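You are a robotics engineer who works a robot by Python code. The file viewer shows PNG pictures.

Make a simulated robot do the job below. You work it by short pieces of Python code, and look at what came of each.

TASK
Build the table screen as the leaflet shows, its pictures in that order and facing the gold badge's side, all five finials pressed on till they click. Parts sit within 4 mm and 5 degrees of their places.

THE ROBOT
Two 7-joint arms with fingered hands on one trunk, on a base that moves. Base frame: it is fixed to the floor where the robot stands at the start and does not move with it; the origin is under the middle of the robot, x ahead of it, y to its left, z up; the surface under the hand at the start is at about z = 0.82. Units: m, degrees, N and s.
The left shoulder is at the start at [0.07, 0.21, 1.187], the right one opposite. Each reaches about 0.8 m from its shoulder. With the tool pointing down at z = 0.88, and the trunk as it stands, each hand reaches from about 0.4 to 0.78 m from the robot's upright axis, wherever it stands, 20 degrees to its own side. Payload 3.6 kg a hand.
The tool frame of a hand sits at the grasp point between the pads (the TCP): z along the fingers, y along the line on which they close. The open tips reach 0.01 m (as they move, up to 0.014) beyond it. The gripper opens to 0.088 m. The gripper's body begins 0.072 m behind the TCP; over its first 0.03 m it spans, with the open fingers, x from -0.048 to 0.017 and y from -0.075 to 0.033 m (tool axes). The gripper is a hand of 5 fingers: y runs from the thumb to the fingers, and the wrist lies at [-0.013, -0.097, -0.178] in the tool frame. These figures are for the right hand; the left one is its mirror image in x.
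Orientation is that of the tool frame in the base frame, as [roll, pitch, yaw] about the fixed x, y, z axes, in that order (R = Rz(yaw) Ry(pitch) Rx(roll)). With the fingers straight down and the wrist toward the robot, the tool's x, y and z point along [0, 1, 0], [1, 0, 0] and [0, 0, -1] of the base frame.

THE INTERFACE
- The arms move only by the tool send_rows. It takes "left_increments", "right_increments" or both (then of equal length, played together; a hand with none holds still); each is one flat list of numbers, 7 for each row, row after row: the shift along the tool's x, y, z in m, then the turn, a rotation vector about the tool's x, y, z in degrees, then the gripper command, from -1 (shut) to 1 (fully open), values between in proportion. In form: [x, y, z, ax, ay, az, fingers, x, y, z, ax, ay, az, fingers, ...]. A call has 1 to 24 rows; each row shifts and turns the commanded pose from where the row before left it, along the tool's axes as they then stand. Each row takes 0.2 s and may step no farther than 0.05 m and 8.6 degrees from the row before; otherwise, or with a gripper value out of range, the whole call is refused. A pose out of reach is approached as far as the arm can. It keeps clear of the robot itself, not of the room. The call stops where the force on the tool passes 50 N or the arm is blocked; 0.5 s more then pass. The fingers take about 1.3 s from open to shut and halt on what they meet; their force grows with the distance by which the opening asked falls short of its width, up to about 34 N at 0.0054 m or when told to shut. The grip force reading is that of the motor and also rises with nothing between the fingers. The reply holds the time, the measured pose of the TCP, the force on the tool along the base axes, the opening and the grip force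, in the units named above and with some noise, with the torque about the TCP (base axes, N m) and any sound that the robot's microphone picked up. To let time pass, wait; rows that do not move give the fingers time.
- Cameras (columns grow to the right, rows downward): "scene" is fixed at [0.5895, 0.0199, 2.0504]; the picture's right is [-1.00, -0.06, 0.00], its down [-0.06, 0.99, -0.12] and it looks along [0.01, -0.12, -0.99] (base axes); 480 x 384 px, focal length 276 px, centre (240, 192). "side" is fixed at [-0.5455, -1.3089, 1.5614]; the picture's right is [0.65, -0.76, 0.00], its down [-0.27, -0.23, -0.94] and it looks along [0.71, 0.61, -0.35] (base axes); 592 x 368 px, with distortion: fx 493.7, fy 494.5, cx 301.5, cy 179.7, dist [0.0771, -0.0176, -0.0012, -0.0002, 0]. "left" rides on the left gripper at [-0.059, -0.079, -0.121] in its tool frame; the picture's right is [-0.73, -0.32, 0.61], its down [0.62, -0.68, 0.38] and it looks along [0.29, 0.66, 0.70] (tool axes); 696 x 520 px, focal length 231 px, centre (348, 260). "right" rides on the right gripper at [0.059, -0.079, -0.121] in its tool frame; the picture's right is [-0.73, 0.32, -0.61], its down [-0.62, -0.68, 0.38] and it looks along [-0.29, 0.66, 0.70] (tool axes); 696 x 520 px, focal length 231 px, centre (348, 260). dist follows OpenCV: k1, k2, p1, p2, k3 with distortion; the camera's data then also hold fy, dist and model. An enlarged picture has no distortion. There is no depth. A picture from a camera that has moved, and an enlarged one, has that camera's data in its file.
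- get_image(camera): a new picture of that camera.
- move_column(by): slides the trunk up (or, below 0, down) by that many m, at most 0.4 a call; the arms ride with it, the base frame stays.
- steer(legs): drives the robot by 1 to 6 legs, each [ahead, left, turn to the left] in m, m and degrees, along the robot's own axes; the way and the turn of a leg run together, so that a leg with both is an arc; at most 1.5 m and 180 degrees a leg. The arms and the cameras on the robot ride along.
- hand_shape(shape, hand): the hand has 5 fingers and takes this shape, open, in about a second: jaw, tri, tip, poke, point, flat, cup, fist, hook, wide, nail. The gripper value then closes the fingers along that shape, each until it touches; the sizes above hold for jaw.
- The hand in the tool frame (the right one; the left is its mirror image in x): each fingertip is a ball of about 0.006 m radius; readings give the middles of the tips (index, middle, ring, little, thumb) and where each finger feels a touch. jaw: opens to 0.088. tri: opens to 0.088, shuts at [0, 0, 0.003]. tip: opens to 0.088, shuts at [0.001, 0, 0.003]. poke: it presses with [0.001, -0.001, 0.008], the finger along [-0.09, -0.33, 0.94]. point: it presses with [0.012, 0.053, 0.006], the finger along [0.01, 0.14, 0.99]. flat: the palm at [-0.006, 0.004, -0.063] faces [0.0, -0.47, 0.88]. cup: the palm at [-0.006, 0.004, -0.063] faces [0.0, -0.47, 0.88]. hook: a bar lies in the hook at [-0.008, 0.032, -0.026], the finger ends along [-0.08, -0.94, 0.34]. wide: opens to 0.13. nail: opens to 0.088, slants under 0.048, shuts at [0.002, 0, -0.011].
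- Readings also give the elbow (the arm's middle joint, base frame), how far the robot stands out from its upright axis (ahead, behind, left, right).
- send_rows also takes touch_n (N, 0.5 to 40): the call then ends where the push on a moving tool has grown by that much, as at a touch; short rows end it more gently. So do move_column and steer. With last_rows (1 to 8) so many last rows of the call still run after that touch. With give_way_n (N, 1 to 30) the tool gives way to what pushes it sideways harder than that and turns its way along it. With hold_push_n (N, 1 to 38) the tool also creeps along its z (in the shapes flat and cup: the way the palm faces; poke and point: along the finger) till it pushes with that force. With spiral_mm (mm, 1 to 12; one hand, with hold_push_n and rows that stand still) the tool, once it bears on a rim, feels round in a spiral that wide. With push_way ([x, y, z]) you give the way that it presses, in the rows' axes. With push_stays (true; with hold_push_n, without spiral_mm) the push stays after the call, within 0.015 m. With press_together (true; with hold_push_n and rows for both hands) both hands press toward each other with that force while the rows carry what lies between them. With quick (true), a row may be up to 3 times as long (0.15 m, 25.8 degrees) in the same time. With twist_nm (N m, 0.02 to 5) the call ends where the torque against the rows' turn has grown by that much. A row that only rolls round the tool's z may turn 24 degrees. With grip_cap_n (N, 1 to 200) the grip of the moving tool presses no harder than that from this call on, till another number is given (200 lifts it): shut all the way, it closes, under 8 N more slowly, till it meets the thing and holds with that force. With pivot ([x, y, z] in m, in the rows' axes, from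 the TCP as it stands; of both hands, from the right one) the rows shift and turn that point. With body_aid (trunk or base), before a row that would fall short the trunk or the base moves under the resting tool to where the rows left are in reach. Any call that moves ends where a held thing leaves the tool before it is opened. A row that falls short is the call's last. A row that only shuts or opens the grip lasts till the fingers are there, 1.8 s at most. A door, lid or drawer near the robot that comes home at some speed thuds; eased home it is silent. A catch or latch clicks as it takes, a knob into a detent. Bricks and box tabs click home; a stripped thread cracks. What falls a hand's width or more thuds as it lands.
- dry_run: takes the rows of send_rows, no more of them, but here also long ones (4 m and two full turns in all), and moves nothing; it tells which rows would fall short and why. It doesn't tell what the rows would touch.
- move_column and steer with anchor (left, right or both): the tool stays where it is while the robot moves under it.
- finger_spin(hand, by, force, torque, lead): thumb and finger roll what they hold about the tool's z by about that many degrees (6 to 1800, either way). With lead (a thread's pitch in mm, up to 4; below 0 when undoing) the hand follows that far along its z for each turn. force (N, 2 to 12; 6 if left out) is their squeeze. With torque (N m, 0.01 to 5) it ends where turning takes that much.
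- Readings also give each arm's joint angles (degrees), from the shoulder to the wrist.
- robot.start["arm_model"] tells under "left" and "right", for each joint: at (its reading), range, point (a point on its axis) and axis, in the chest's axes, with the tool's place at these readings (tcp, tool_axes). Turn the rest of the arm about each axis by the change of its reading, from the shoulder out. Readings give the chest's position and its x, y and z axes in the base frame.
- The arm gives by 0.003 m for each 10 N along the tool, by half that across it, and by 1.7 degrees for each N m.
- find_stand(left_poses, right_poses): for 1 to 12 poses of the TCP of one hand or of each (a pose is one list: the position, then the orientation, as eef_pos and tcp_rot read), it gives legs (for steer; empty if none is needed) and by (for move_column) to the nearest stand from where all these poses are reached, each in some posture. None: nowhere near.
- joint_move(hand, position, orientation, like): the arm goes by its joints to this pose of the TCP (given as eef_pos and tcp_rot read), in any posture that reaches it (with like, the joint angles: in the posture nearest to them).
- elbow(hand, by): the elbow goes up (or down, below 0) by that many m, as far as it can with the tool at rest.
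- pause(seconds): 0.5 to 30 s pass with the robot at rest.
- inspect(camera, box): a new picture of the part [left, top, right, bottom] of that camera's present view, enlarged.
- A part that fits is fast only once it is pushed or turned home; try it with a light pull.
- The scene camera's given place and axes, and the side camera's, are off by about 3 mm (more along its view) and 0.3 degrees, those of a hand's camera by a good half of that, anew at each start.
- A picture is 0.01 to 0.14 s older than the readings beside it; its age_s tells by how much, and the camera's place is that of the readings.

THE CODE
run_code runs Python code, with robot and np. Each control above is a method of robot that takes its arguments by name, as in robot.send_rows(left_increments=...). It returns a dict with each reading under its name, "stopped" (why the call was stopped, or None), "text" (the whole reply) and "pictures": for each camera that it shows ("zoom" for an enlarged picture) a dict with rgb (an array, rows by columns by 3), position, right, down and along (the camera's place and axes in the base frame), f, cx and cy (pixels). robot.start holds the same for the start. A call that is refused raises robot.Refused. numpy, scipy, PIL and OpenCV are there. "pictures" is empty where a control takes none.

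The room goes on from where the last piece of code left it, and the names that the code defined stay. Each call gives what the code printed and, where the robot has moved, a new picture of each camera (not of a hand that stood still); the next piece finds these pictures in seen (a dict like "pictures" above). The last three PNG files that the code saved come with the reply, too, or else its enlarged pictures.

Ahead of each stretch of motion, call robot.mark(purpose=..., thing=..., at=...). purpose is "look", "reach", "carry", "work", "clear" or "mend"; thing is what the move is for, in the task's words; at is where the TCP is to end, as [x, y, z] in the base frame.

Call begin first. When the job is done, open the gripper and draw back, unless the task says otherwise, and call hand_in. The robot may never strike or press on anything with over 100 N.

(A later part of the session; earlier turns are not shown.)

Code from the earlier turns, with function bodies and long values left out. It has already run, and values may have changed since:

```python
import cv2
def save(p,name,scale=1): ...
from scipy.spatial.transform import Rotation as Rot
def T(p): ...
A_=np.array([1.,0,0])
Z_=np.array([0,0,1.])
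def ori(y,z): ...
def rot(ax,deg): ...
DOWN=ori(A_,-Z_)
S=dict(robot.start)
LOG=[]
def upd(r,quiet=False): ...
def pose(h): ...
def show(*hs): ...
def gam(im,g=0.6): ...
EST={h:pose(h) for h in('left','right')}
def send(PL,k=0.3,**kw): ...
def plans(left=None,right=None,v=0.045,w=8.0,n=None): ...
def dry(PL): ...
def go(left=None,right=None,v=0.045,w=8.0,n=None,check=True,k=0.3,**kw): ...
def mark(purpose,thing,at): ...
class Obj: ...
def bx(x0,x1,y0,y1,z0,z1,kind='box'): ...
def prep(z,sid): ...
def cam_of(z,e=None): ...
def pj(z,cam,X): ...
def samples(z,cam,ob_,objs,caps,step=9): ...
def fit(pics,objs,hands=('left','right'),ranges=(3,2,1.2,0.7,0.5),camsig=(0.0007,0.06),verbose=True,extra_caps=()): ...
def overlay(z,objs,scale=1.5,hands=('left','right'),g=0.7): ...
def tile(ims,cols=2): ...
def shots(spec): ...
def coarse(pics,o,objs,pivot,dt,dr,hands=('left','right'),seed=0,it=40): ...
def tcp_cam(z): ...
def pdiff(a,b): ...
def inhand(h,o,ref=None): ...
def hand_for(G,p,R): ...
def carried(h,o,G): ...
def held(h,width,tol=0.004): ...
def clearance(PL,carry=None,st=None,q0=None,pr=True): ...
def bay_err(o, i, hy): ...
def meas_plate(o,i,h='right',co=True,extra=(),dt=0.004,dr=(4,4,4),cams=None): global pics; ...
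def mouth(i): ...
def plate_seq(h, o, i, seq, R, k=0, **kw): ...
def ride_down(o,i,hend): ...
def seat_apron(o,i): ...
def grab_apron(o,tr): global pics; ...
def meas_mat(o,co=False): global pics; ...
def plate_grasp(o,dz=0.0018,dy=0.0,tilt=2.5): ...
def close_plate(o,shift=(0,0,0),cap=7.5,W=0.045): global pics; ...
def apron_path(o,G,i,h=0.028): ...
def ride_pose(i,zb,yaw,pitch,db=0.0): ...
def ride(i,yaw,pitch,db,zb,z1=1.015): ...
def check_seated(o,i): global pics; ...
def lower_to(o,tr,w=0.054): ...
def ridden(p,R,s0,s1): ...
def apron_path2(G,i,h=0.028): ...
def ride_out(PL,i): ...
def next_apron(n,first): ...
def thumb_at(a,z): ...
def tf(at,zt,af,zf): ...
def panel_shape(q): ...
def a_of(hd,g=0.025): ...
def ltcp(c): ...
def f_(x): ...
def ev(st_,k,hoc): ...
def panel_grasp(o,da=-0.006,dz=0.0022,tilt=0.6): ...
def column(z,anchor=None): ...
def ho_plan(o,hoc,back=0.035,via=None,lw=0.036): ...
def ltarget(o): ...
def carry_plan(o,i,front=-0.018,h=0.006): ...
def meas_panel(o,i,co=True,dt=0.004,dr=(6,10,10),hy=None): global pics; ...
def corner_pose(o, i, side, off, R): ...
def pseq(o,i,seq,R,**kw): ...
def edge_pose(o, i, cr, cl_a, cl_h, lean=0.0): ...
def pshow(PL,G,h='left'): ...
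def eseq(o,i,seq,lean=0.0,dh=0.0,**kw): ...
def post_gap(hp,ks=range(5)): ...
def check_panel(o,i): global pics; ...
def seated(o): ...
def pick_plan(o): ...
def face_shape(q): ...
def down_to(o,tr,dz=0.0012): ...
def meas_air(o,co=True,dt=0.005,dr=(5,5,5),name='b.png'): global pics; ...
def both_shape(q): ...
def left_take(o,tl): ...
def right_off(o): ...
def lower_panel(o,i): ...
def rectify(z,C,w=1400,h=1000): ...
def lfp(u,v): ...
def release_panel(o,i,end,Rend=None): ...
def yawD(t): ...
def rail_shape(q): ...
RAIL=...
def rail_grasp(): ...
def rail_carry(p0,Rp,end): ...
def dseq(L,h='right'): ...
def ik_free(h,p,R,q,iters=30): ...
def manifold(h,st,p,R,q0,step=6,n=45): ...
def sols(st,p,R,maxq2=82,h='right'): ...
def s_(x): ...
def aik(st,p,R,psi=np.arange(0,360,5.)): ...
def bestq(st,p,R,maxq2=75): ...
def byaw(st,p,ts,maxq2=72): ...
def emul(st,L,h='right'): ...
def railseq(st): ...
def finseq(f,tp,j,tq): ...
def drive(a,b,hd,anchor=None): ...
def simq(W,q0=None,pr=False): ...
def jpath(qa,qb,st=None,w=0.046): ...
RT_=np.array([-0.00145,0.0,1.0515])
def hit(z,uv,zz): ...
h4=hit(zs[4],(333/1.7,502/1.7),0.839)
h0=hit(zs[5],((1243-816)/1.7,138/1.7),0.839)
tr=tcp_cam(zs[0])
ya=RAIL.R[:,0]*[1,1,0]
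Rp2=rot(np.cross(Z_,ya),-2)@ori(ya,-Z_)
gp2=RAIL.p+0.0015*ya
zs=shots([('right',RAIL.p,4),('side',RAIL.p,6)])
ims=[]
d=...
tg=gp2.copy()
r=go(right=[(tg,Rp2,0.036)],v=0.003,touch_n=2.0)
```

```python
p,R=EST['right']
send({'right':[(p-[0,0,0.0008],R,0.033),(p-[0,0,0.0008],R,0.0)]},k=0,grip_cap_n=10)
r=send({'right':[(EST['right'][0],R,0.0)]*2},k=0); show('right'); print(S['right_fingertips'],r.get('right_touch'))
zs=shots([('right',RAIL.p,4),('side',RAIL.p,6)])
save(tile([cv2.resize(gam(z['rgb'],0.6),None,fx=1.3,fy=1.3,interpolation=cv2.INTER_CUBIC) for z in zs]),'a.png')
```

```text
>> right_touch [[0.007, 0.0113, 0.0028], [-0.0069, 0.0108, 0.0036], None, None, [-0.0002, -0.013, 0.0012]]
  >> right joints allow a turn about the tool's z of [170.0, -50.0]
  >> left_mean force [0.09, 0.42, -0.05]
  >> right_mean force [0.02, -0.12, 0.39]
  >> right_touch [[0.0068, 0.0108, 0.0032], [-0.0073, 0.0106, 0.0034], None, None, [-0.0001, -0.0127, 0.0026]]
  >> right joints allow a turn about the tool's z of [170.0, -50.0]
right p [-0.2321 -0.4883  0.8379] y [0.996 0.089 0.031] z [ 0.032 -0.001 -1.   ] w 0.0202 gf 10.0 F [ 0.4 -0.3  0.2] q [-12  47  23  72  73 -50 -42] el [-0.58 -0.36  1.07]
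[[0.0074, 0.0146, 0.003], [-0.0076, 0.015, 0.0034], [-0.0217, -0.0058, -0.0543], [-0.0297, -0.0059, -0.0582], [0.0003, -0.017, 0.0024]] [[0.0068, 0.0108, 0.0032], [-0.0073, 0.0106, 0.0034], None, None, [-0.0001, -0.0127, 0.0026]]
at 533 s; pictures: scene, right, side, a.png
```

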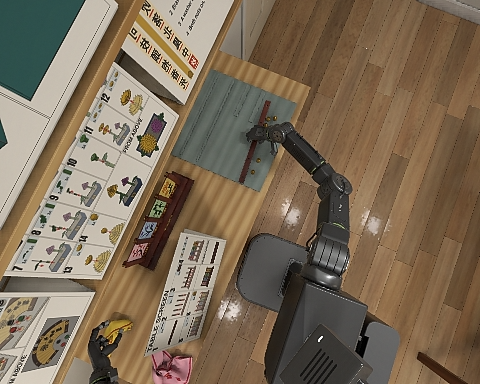

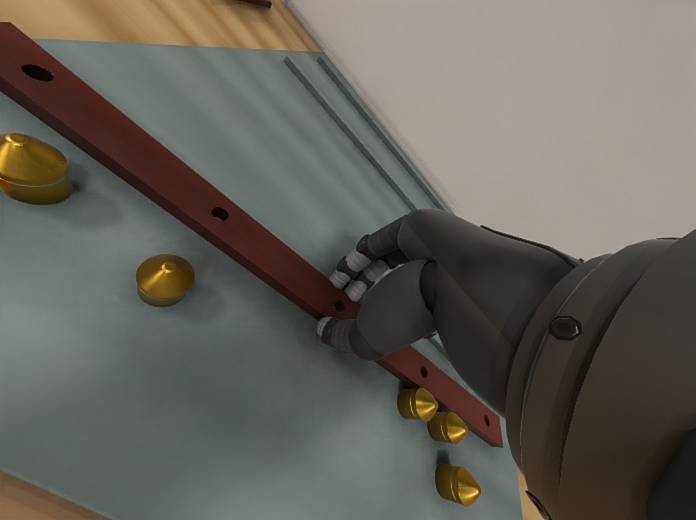

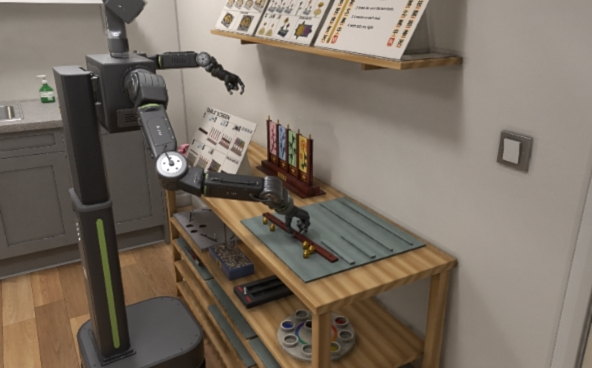

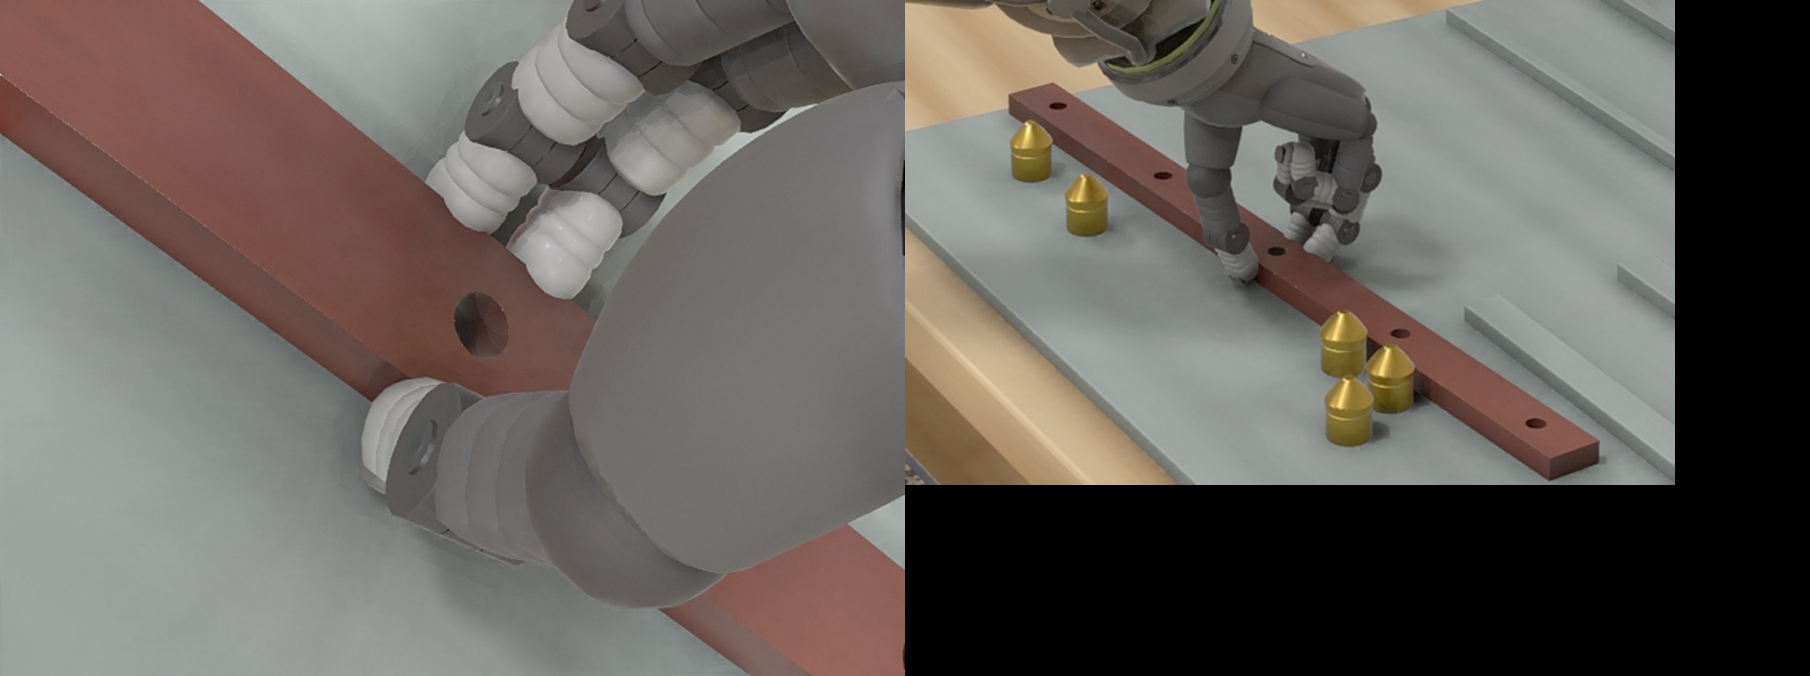

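```python
def railshots():
    return shots([('right',RAIL.w([0,0.13,0]),2.0),('right',RAIL.w([0,-0.06,0]),2.5),('scene',RAIL.w([0,0.1,0]),6),('scene',RAIL.w([0,-0.1,0]),6),('side',RAIL.w([0,0.1,0]),6),('side',RAIL.w([0,-0.1,0]),6)])
RAIL.st=np.array([0.002,0.002,0.0005]); RAIL.sr=np.array([0.2,1,1.0]); zs=railshots(); fit(zs,[RAIL]); G0=inhand('right',RAIL); print(G0[0]*1000)
mark('carry','top rail',RT_+[0,0,0.004])
p=EST['right'][0]; r=go(right=[(p+[0.004,0,0.012],None,0.0),(p+[0.02,0,0.035],None,0.0),(p+[0.075,0.012,0.055],None,0.0)],v=0.016); show('right'); print(held('right',0.024),S['right_fingertips'])
carried('right',RAIL,G0); RAIL.st=0.003; RAIL.sr=2.0
zs=railshots(); fit(zs,[RAIL]); G=inhand('right',RAIL); print(G[0]*1000,np.degrees(Rot.from_matrix(G[1]@G0[1].T).as_rotvec()).round(2))
save(tile([overlay(z,[RAIL],1.2) for z in zs[:2]+zs[4:]]),'a.png')
```

```text
rail p [-232.9  -487.87  834.27] rot [ 0.04 -0.01  4.96] sd [0.47 0.56 0.38] [0.04 0.27 0.03] 
  n 566 rms 0.175 {'right_186': [-0.3, 0.5, 0.2], 'scene': [0.1, -0.2, -0.3], 'side': [0.1, 0.3, 0.2]}
[ 0.2509 -1.0218  3.3015]
  >> right_touch [[0.0069, 0.0114, 0.0033], [-0.007, 0.0107, 0.003], None, None, [0.0002, -0.0132, 0.0018]]
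  >> right joints allow a turn about the tool's z of [80.0, -40.0]
right p [-0.1563 -0.4754  0.893 ] y [0.996 0.089 0.031] z [ 0.032 -0.001 -1.   ] w 0.0199 gf 10.3 F [-0.2 -0.2 -0.2] q [  4  51  13  69  67 -55 -32] el [-0.53 -0.37  1.09]
True [[0.0074, 0.0146, 0.003], [-0.0076, 0.015, 0.0034], [-0.0217, -0.0058, -0.0543], [-0.0297, -0.0059, -0.0582], [0.0003, -0.017, 0.0024]]
rail p [-158.36 -475.97  887.7 ] rot [-0.57  0.28  4.9 ] sd [0.49 0.58 0.57] [0.04 0.27 0.03] 
  n 573 rms 0.21 {'right_187': [0.3, 0.2, -0.2], 'scene': [0.1, -0.0, -0.2], 'side': [0.1, 0.2, 0.1]}
[ 0.0195 -1.7573  4.972 ] [ 0.32 -0.59  0.04]
at 535 s; pictures: scene, right, side, a.png
```

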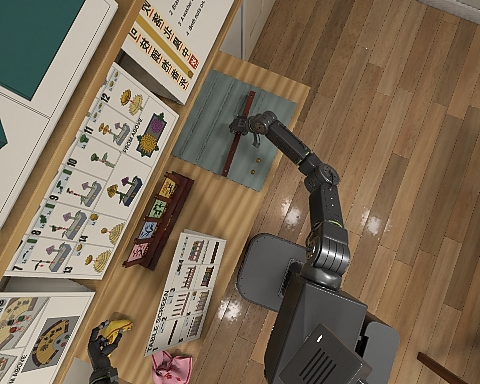

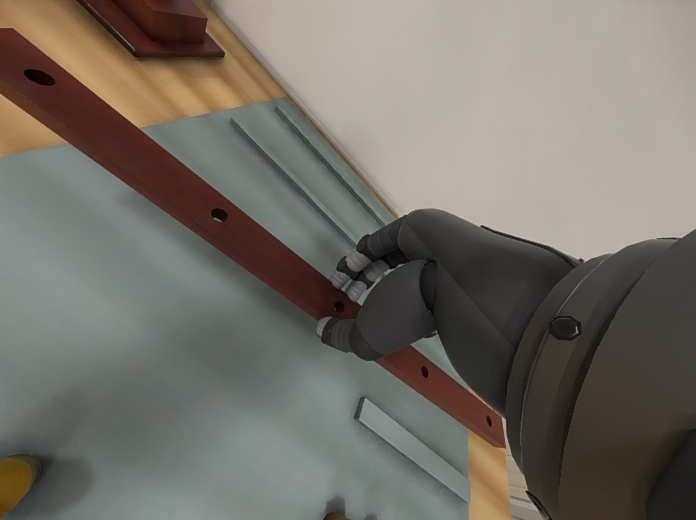

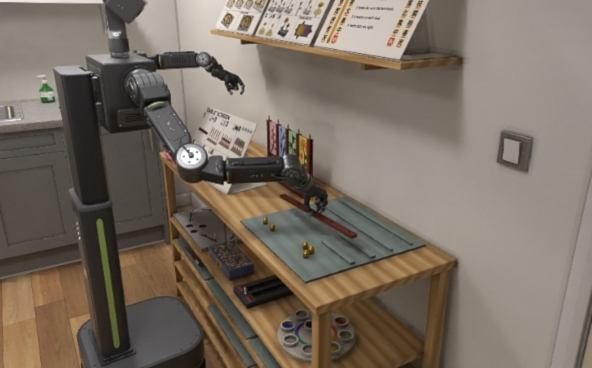

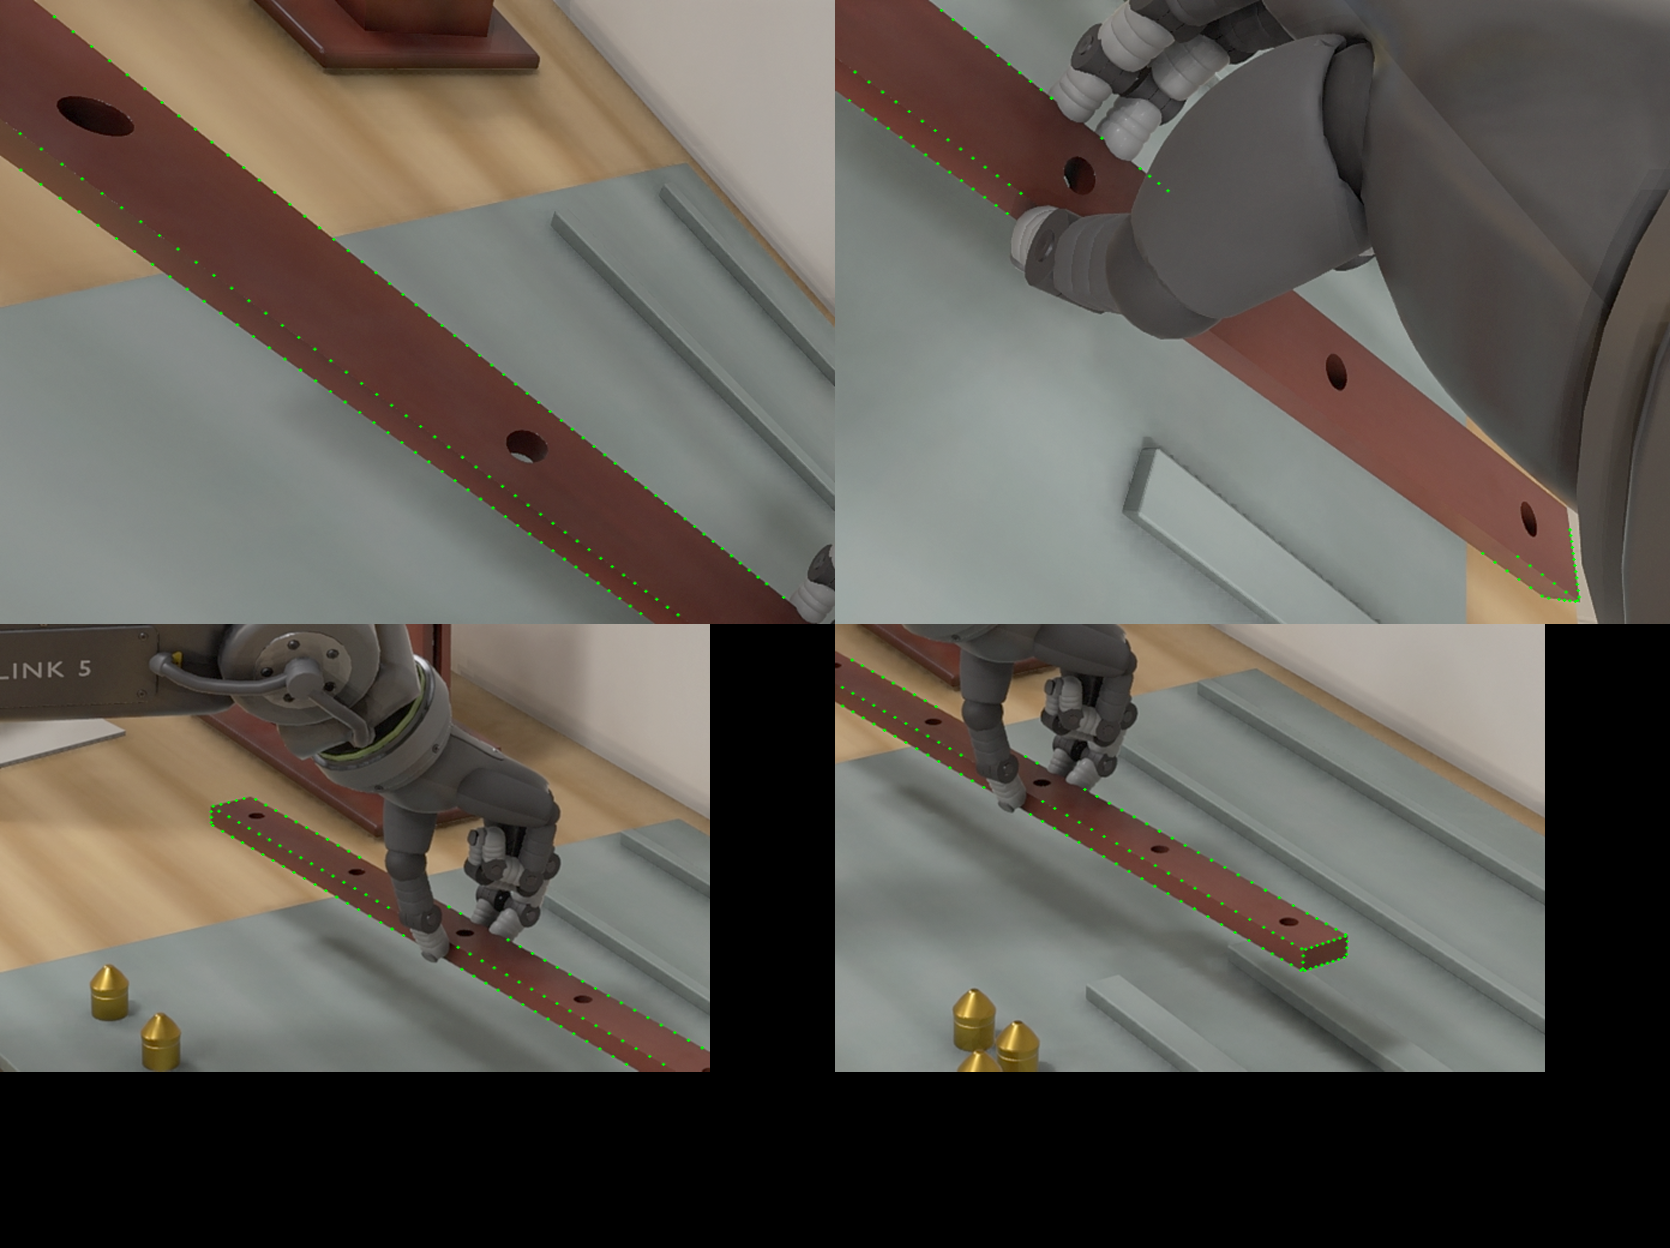

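```python
tr=tcp_cam(zs[0]); print('cam inhand',inhand('right',RAIL,tr)[0]*1000,pdiff(tr,EST['right']))
z1=shots([('right',RAIL.p,6)])[0]
r=upd(robot.pause(seconds=3.0)); z2=shots([('right',RAIL.p,6)])[0]; print(S['right_fingertips'],S['right_gripper_width'])
def holec(z):
    g=z['rgb'].astype(float); uv=pj(z,cam_of(z),RAIL.w(np.array([[0,0,0.005]])))[0][0].astype(int); return uv
u=holec(z1); T1=z1['rgb'][u[1]-60:u[1]+60,u[0]-60:u[0]+60]; m=cv2.matchTemplate(z2['rgb'],T1,cv2.TM_SQDIFF_NORMED); j=np.unravel_index(m.argmin(),m.shape); print('shift px',j[1]+60-u[0],j[0]+60-u[1],'px per mm',z1['f']/157)
save(tile([gam(z1['rgb'],0.6),gam(z2['rgb'],0.6)]),'a.png')
```

```text
cam inhand [ 0.2714 -2.5587  2.9929] (array([ 0.88, -0.18, -1.95]), array([-0.06, -0.1 , -0.12]))
  >> left_mean force [0.09, 0.04, -0.07]
  >> right_mean force [0.01, 0.05, -0.78]
  >> right_touch [[0.008, 0.0106, 0.0038], [-0.0072, 0.0113, 0.003], None, None, [0.0016, -0.0126, 0.0028]]
[[0.0076, 0.0148, 0.0033], [-0.0084, 0.014, 0.0029], [-0.0216, -0.0039, -0.0551], [-0.0308, -0.0042, -0.0581], [0.0007, -0.0159, 0.0017]] 0.0183
shift px -3 0 px per mm 8.79044585987261
at 538 s; pictures: scene, side, a.png
```

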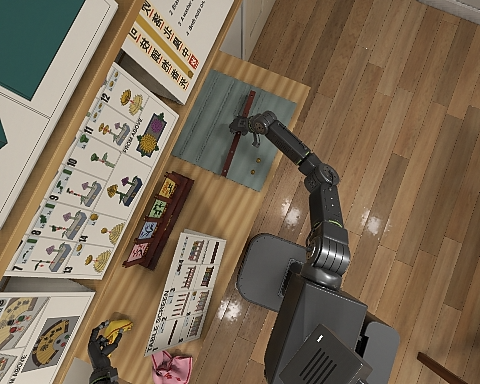

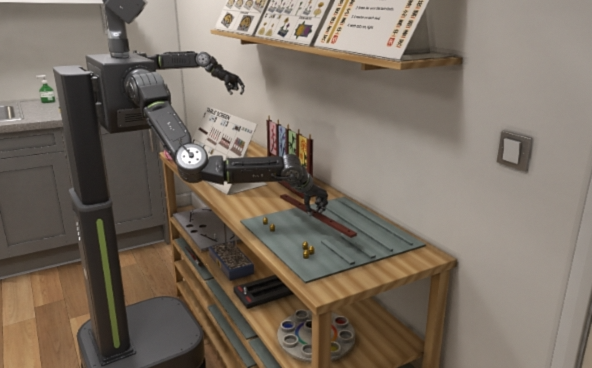

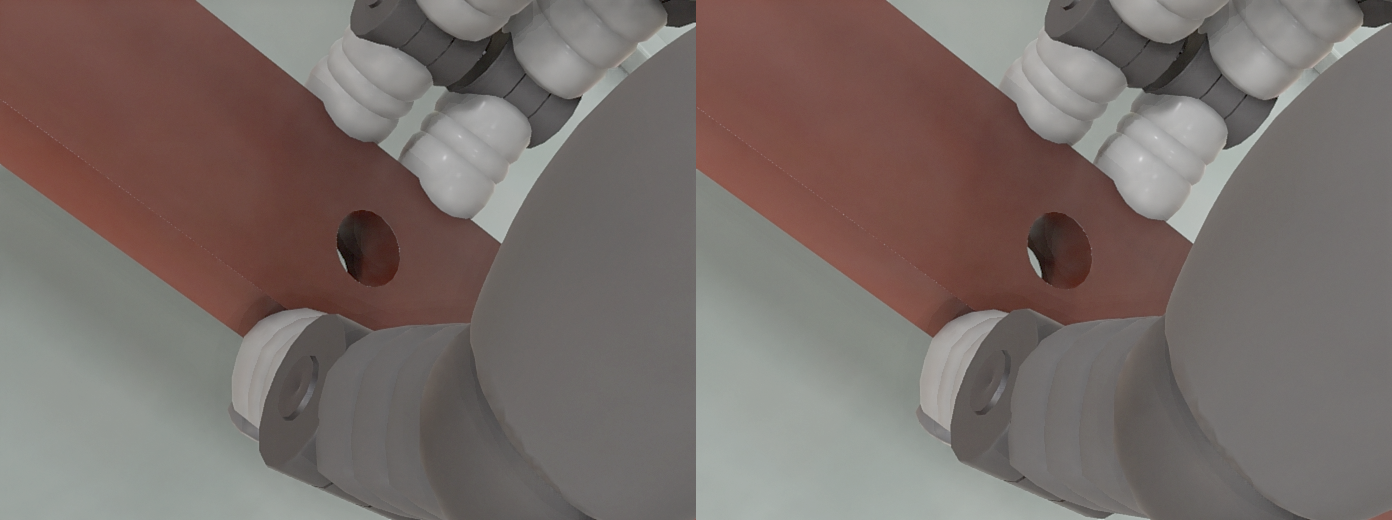

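```python
Gp=inhand('right',RAIL,tr)
RAIL.st=0.002; RAIL.sr=np.array([1,5,1.]); zs=railshots()+shots([('side',RAIL.p,6)]); z3=shots([('right',RAIL.p,6)])[0]
fit(zs,[RAIL]); tr=tcp_cam(zs[0]); G=inhand('right',RAIL,tr); print(G[0]*1000,np.degrees(Rot.from_matrix(G[1]@Gp[1].T).as_rotvec()).round(2))
a=zs[-1]; c=pj(a,cam_of(a),RAIL.p[None])[0][0].astype(int)
save(tile([gam(z3['rgb'],0.6),cv2.resize(gam(a['rgb'],0.6)[c[1]-70:c[1]+60,c[0]-87:c[0]+87],None,fx=4,fy=4,interpolation=cv2.INTER_CUBIC),overlay(zs[0],[RAIL],1),overlay(zs[5],[RAIL],1.17)]),'a.png')
```

```text
rail p [-158.14 -476.27  887.44] rot [-1.35 -0.99  4.37] sd [0.48 0.56 0.53] [0.03 0.23 0.03] 
  n 724 rms 0.182 {'right_190': [0.6, -0.1, -0.1], 'scene': [-0.1, 0.3, -0.2], 'side': [-0.0, 0.1, -0.3]}
[-0.0134 -2.7726  3.4075] [-1.17 -0.83  0.51]
at 538 s; pictures: a.png
```

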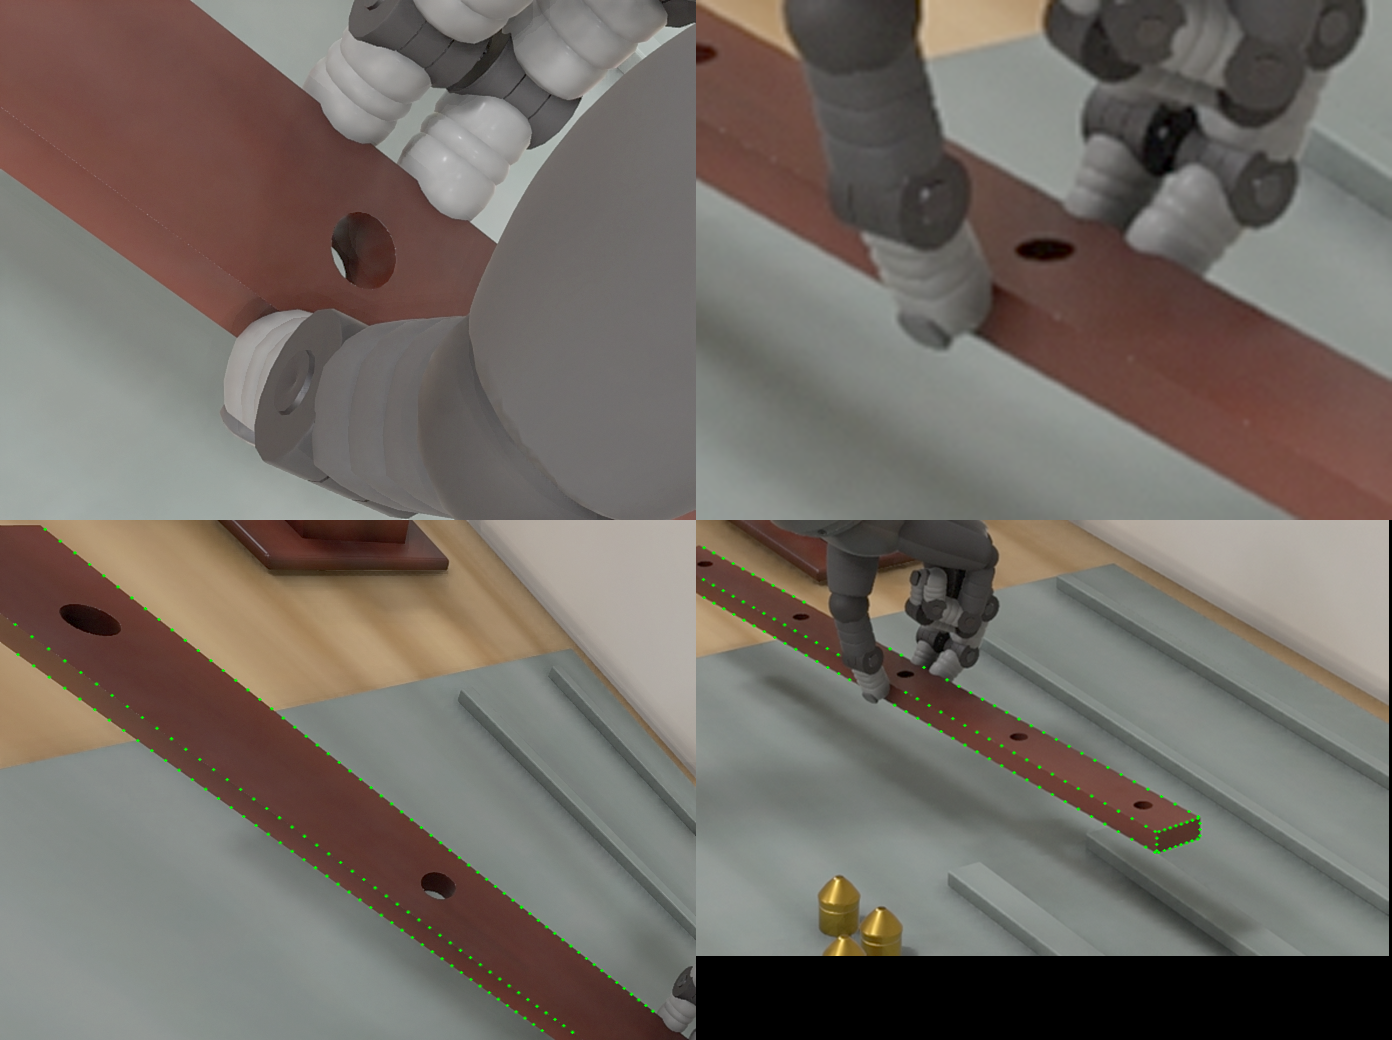

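```python
def circ(z,X,rad=0.006,sc=4,half=(87,65),c=None,g=0.6,objs=()):
    cam=cam_of(z); uv,d=pj(z,cam,X); c=(uv.mean(0) if c is None else c).astype(int); x0,y0=max(0,c[0]-half[0]),max(0,c[1]-half[1])
    im=cv2.resize(gam(z['rgb'],g)[y0:c[1]+half[1],x0:c[0]+half[0]],None,fx=sc,fy=sc,interpolation=cv2.INTER_CUBIC)
    for u,dd in zip(uv,d): cv2.circle(im,tuple(int(round(t*8)) for t in (u-[x0,y0])*sc-0.5),int(8*rad*z['f']*sc/dd),(0,255,0),1,cv2.LINE_AA,3)
    for o in objs:
        s=samples(z,cam,o,list(objs),[])
        if s is not None:
            for u in s['uv']: cv2.circle(im,tuple(int(round(t*8)) for t in (u-[x0,y0])*sc-0.5),10,(0,255,255),-1,cv2.LINE_AA,3)
    return im
ft=np.array(S['right_fingertips'])[[0,1,4]]; X=EST['right'][0]+ft@EST['right'][1].T
print('tips in rail frame mm',((X-RAIL.p)@RAIL.R*1000).round(1)); print(pdiff(pose('right'),EST['right']))
save(circ(a,X,sc=8,objs=[RAIL]),'a.png')
for L in LOG[-8:]: print(L['clock'],L.get('right_touch'),L['right_gripper_width'],L['right_finger_force'],T(L['right_eef_pos']).round(4))
```

```text
tips in rail frame mm [[ 16.2   8.1   2.4]
 [ 15.6  -8.    2.4]
 [-14.4   0.8   3.3]]
(array([0.43, 0.55, 0.18]), array([-0., -0.,  0.]))
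525.2 [[0.0062, 0.0121, 0.003], [-0.0069, 0.0105, 0.0023], None, None, [0.0, -0.012, 0.0035]] 0.0206 7.8 [-0.3125 -0.5066  0.8911]
526.9 None 0.0081 0.0 [-0.2143 -0.4829  0.9783]
528.7 None 0.0347 0.0 [-0.2313 -0.4873  0.8519]
530.9 None 0.0353 0.1 [-0.232  -0.488   0.8384]
532.7 [[0.007, 0.0113, 0.0028], [-0.0069, 0.0108, 0.0036], None, None, [-0.0002, -0.013, 0.0012]] 0.0198 10.0 [-0.2321 -0.4884  0.838 ]
533.3 [[0.0068, 0.0108, 0.0032], [-0.0073, 0.0106, 0.0034], None, None, [-0.0001, -0.0127, 0.0026]] 0.0202 10.0 [-0.2321 -0.4883  0.8379]
535.4 [[0.0069, 0.0114, 0.0033], [-0.007, 0.0107, 0.003], None, None, [0.0002, -0.0132, 0.0018]] 0.0199 10.3 [-0.1563 -0.4754  0.893 ]
538.4 [[0.008, 0.0106, 0.0038], [-0.0072, 0.0113, 0.003], None, None, [0.0016, -0.0126, 0.0028]] 0.0183 10.0 [-0.1563 -0.4753  0.8929]
at 538 s; pictures: a.png
```

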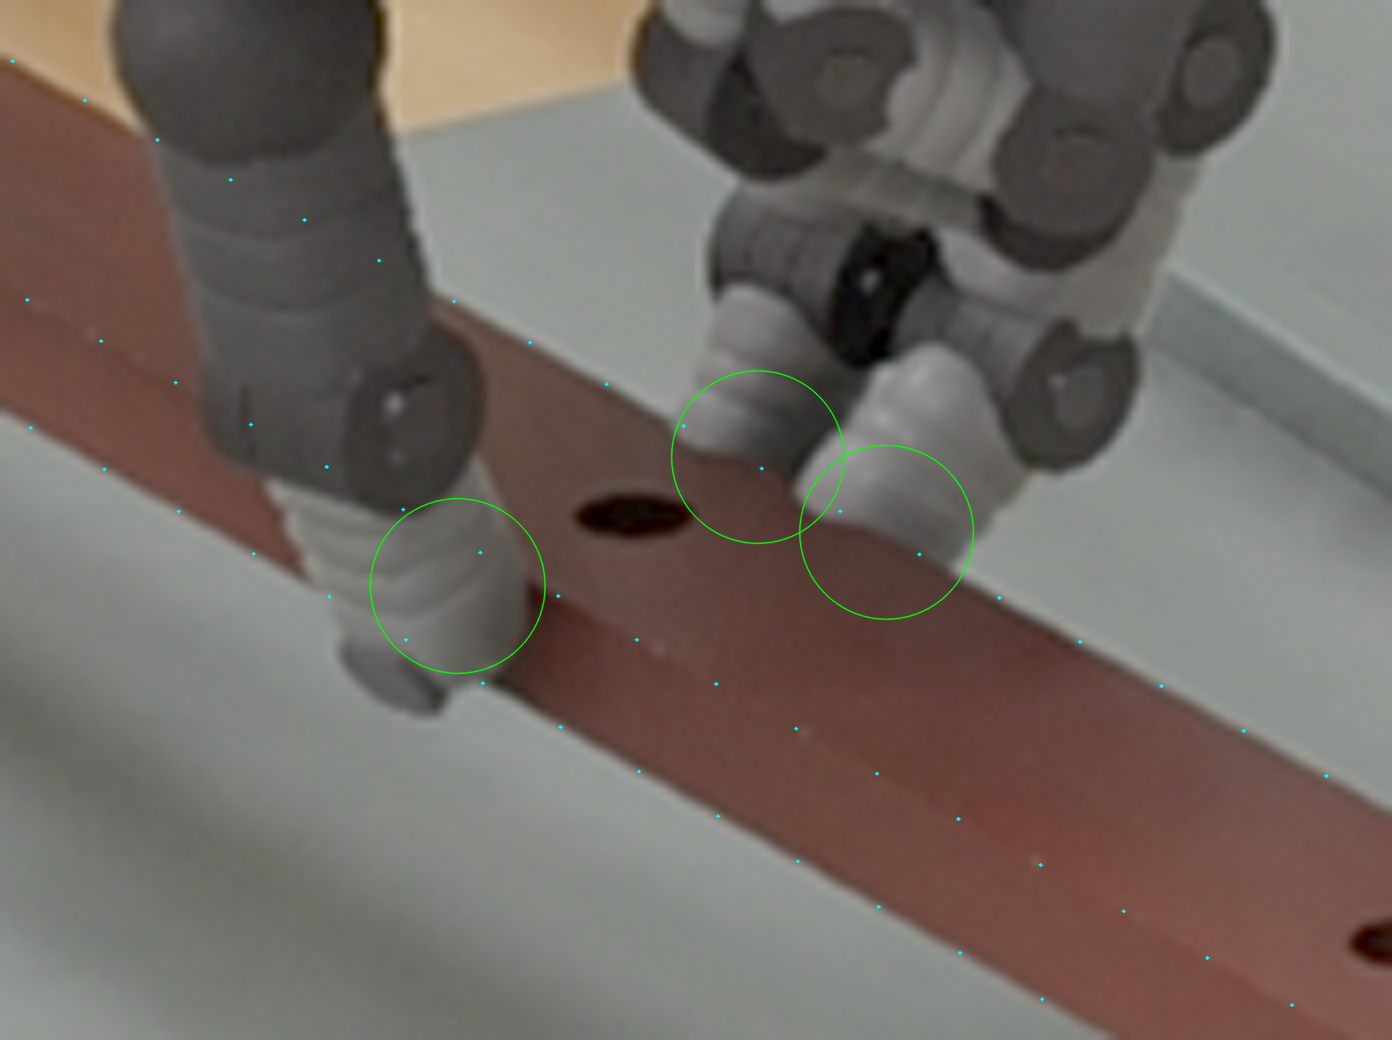

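```python
zr=prep(dict(robot.get_image(camera='right')['pictures']['right'],cam='right'),zs[0]['sid'])
zm=shots([('scene',[-0.17,-0.29,0.829],6),('side',[-0.2,-0.29,0.829],6),('side',[-0.3,-0.70,0.829],6),('side',[0.0,-0.7,0.829],6)])
print(hit(zr,(20,153),0.829),hit(zr,(270,99.5),0.829),hit(zr,(283,97),0.829))
zsd=prep(dict(robot.get_image(camera='scene')['pictures']['scene'],cam='scene'),'scene')
C=np.array([hit(zsd,u,0.829) for u in [(172,155),(261,192),(297,104),(214,70)]]); print(C)
def mat_shape(q): return [bx(-q[0],q[0],-q[1],q[1],-q[2],0)]
MAT=Obj('mat',mat_shape,np.r_[C[:,:2].mean(0),0.829],np.eye(3),np.array([(C[:,0].max()-C[:,0].min())/2-0.002,(C[:,1].max()-C[:,1].min())/2-0.002,0.006]),st=np.array([0.005,0.005,0.0003]),sr=np.array([0.02,0.02,0.5]),sp=np.array([0.005,0.005,0.001]))
zz=zm+shots([('scene',[-0.1,-0.7,0.829],3),('scene',[-0.2,-0.35,0.829],3)])+[zs[0]]
RAIL.st=None; fit(zz,[MAT,RAIL],ranges=(8,5,3,2,1.2,0.7)); print('left edge b',MAT.w([0,MAT.par[1],0]))
save(tile([overlay(z,[MAT,RAIL],1.2) for z in (zz[0],zz[1],zz[2],zz[-1])]),'a.png')
```

```text
[-0.1812 -0.2834  0.829 ] [ 0.0581 -0.2817  0.829 ] [ 0.0878 -0.2819  0.829 ]
[[ 0.0861 -0.2806  0.829 ]
 [-0.3494 -0.2851  0.829 ]
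 [-0.343  -0.7304  0.829 ]
 [ 0.0784 -0.7304  0.829 ]]
mat p [-124.01 -507.8   828.1 ] rot [0.02 0.   0.17] sd [0.14 0.21 0.13] [0.02 0.02 0.02] [220.35 225.05   0.21]
  n 1055 rms 0.217 {'right_190': [0.6, -0.0, -0.1], 'scene': [-0.2, -0.1, -0.6], 'side': [-0.2, 0.1, 0.0]}
left edge b [-0.1247 -0.2828  0.8282]
at 538 s; pictures: a.png
```

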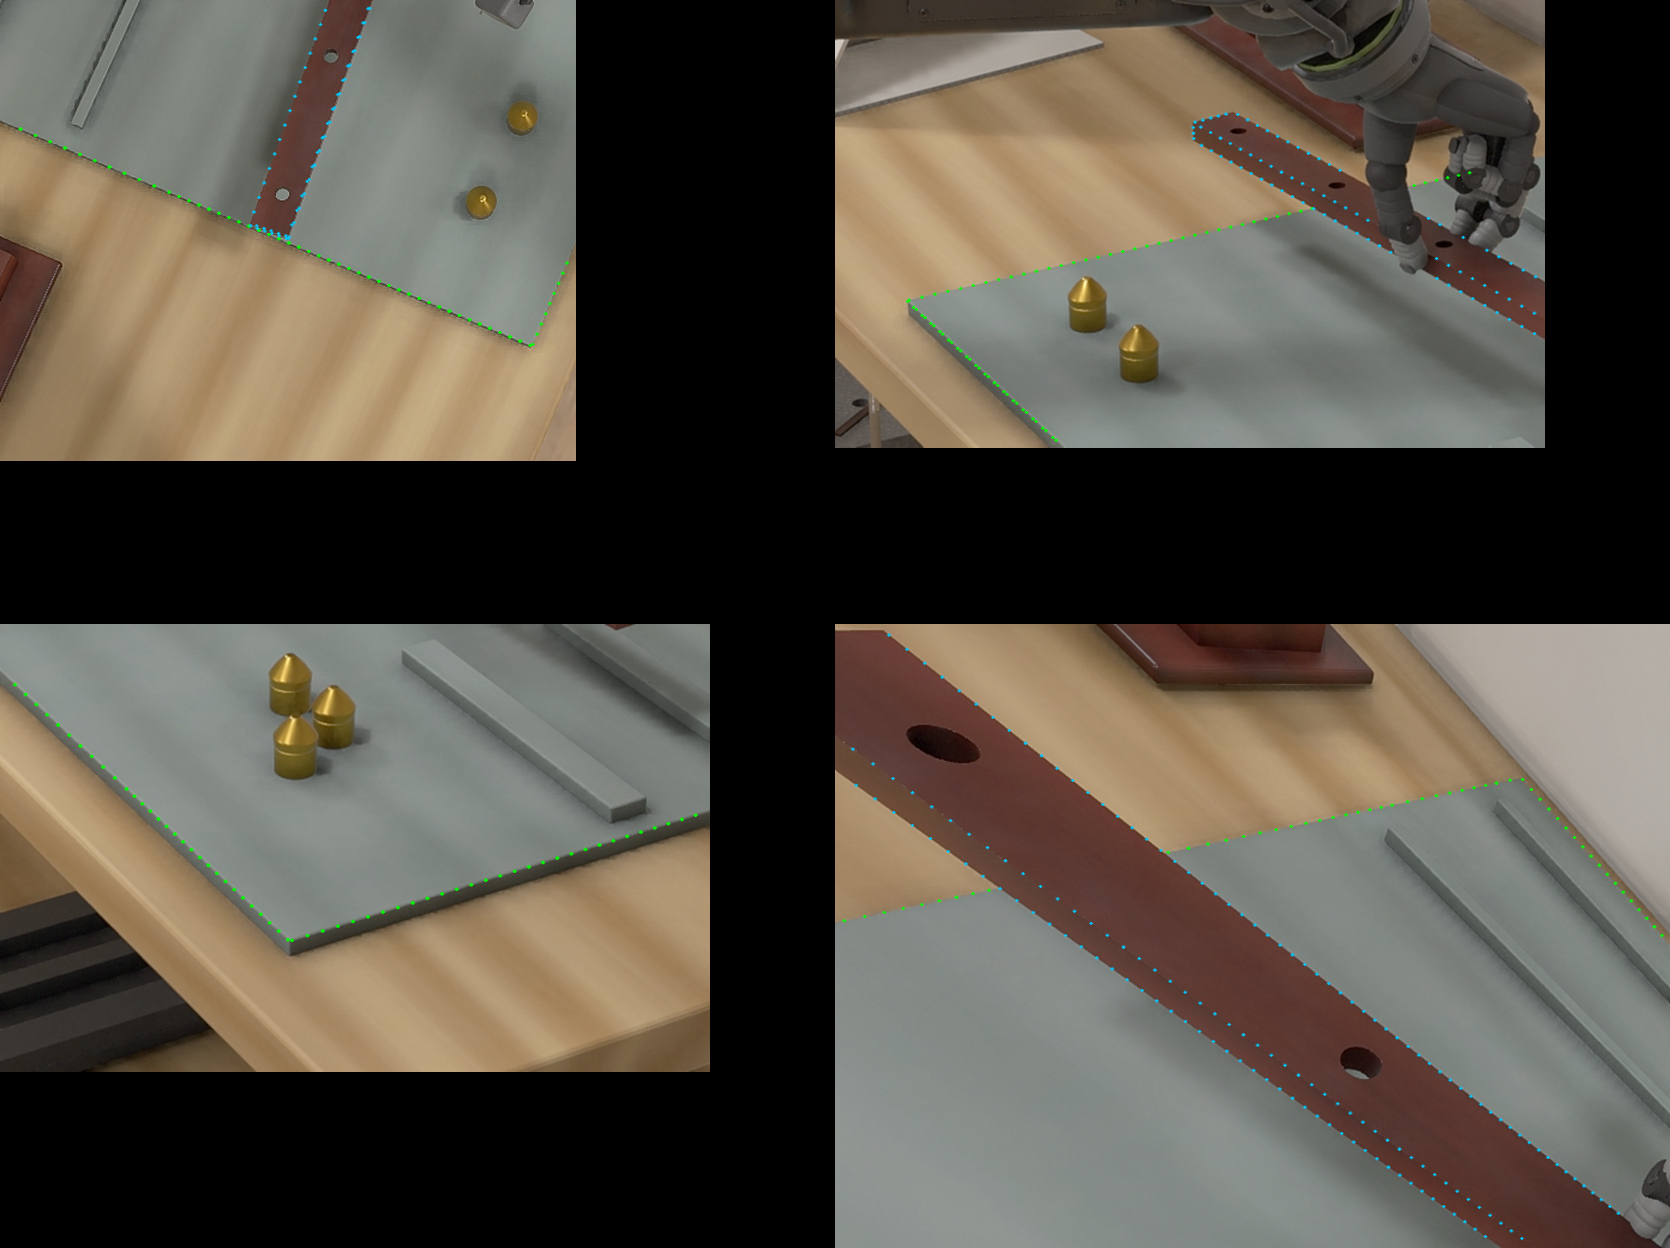

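```python
G=inhand('right',RAIL); pr=np.array([-0.16,-0.265,0.8338]); Rr=rot(A_,-1.6)
ph,Rh=hand_for(G,pr,Rr); print(ph,np.degrees(Rot.from_matrix(Rh@DOWN.T).as_rotvec()).round(2))
W=[(ph+[0,-0.10,0.035],Rh),(ph+[0,-0.005,0.018],Rh),(ph+[0,0,0.008],Rh)]
PL=plans(right=W,v=0.03); PL['right']+= [(ph+[0,0,d],Rh,0.0) for d in (0.004,0.0015,0.0)]
t=dry(PL); print(t); res,_=clearance(PL,carry=('right',RAIL,G)); assert t.startswith('every')
mark('mend','top rail',ph); r=send(PL); show('right'); print(held('right',0.024))
```

```text
[-0.1585 -0.2646  0.8391] [-0.39 -0.87  0.73]
every row is in reach
n 12 {'Ljm': (31, 11), 'Rjm': (29, 0), 'Rtable': (-2, 11), 'o-table': (-5, 11)} {'right': [3, 53, -22, 97, 32, -46, 30]}
  >> right_touch [[0.0085, 0.0115, 0.0032], [-0.0074, 0.011, 0.0032], None, None, [0.0006, -0.0131, 0.0025]]
  >> right joints allow a turn about the tool's z of [80.0, -110.0]
right p [-0.1581 -0.2669  0.8392] y [1.    0.014 0.017] z [ 0.018 -0.008 -1.   ] w 0.0192 gf 9.7 F [-0.7  0.3 -0.8] q [ -3  33   0  98  28 -57   8] el [-0.55 -0.3   1.02]
True
at 542 s; pictures: scene, right, side
```

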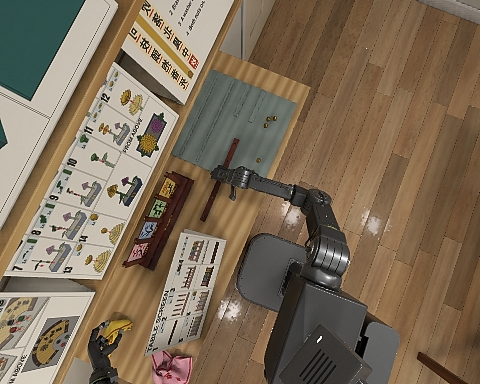

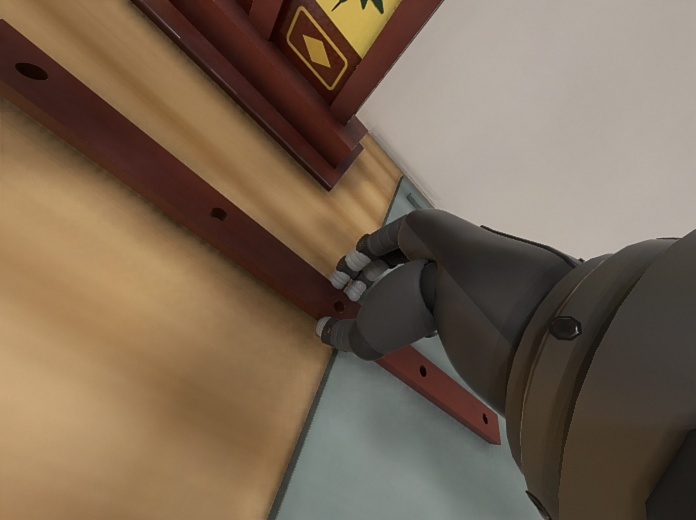

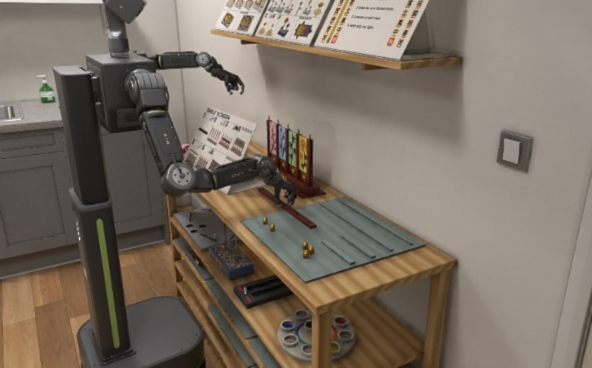

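```python
Gp=G; carried('right',RAIL,G); RAIL.st=0.003; RAIL.sr=np.array([1,3,1.]); MAT.st=None
zs=railshots()+shots([('side',RAIL.p,6)]); print(coarse(zs,RAIL,[RAIL],RAIL.p.copy(),0.003,2)); fit(zs,[RAIL,MAT]); tr=tcp_cam(zs[0]); print('cam inhand',inhand('right',RAIL,tr)[0]*1000,'EST',inhand('right',RAIL)[0]*1000,pdiff(tr,EST['right']))
ft=np.array(S['right_fingertips'])[[0,1,4]]; X=pose('right')[0]+ft@pose('right')[1].T; print('tips in rail frame mm',((X-RAIL.p)@RAIL.R*1000).round(1))
save(tile([overlay(zs[0],[RAIL,MAT],1),overlay(zs[1],[RAIL,MAT],1),overlay(zs[-1],[RAIL,MAT],1.17),circ(zs[-1],X,objs=[RAIL])]),'a.png')
```

```text
(array([ 0.0013,  0.0015,  0.0007,  1.9948, -1.6435,  0.9437]), np.float64(-1358.8))
rail p [-159.69 -265.06  834.71] rot [0.27 0.32 1.21] sd [0.15 0.21 0.12] [0.03 0.27 0.03] 
  n 973 rms 0.211 {'right_195': [-1.6, 1.2, 0.7], 'scene': [-0.3, -0.0, -0.2], 'side': [-0.2, -0.0, -0.3]}
cam inhand [ 0.5861 -2.6874  3.1478] EST [ 0.3048 -1.3719  4.3675] (array([ 1.33, -0.28, -1.19]), array([ 0.03, -0.07, -0.01]))
tips in rail frame mm [[ 16.1   5.6   1. ]
 [ 16.7  -8.6   1.9]
 [-15.   -1.6   1.8]]
at 542 s; pictures: a.png
```

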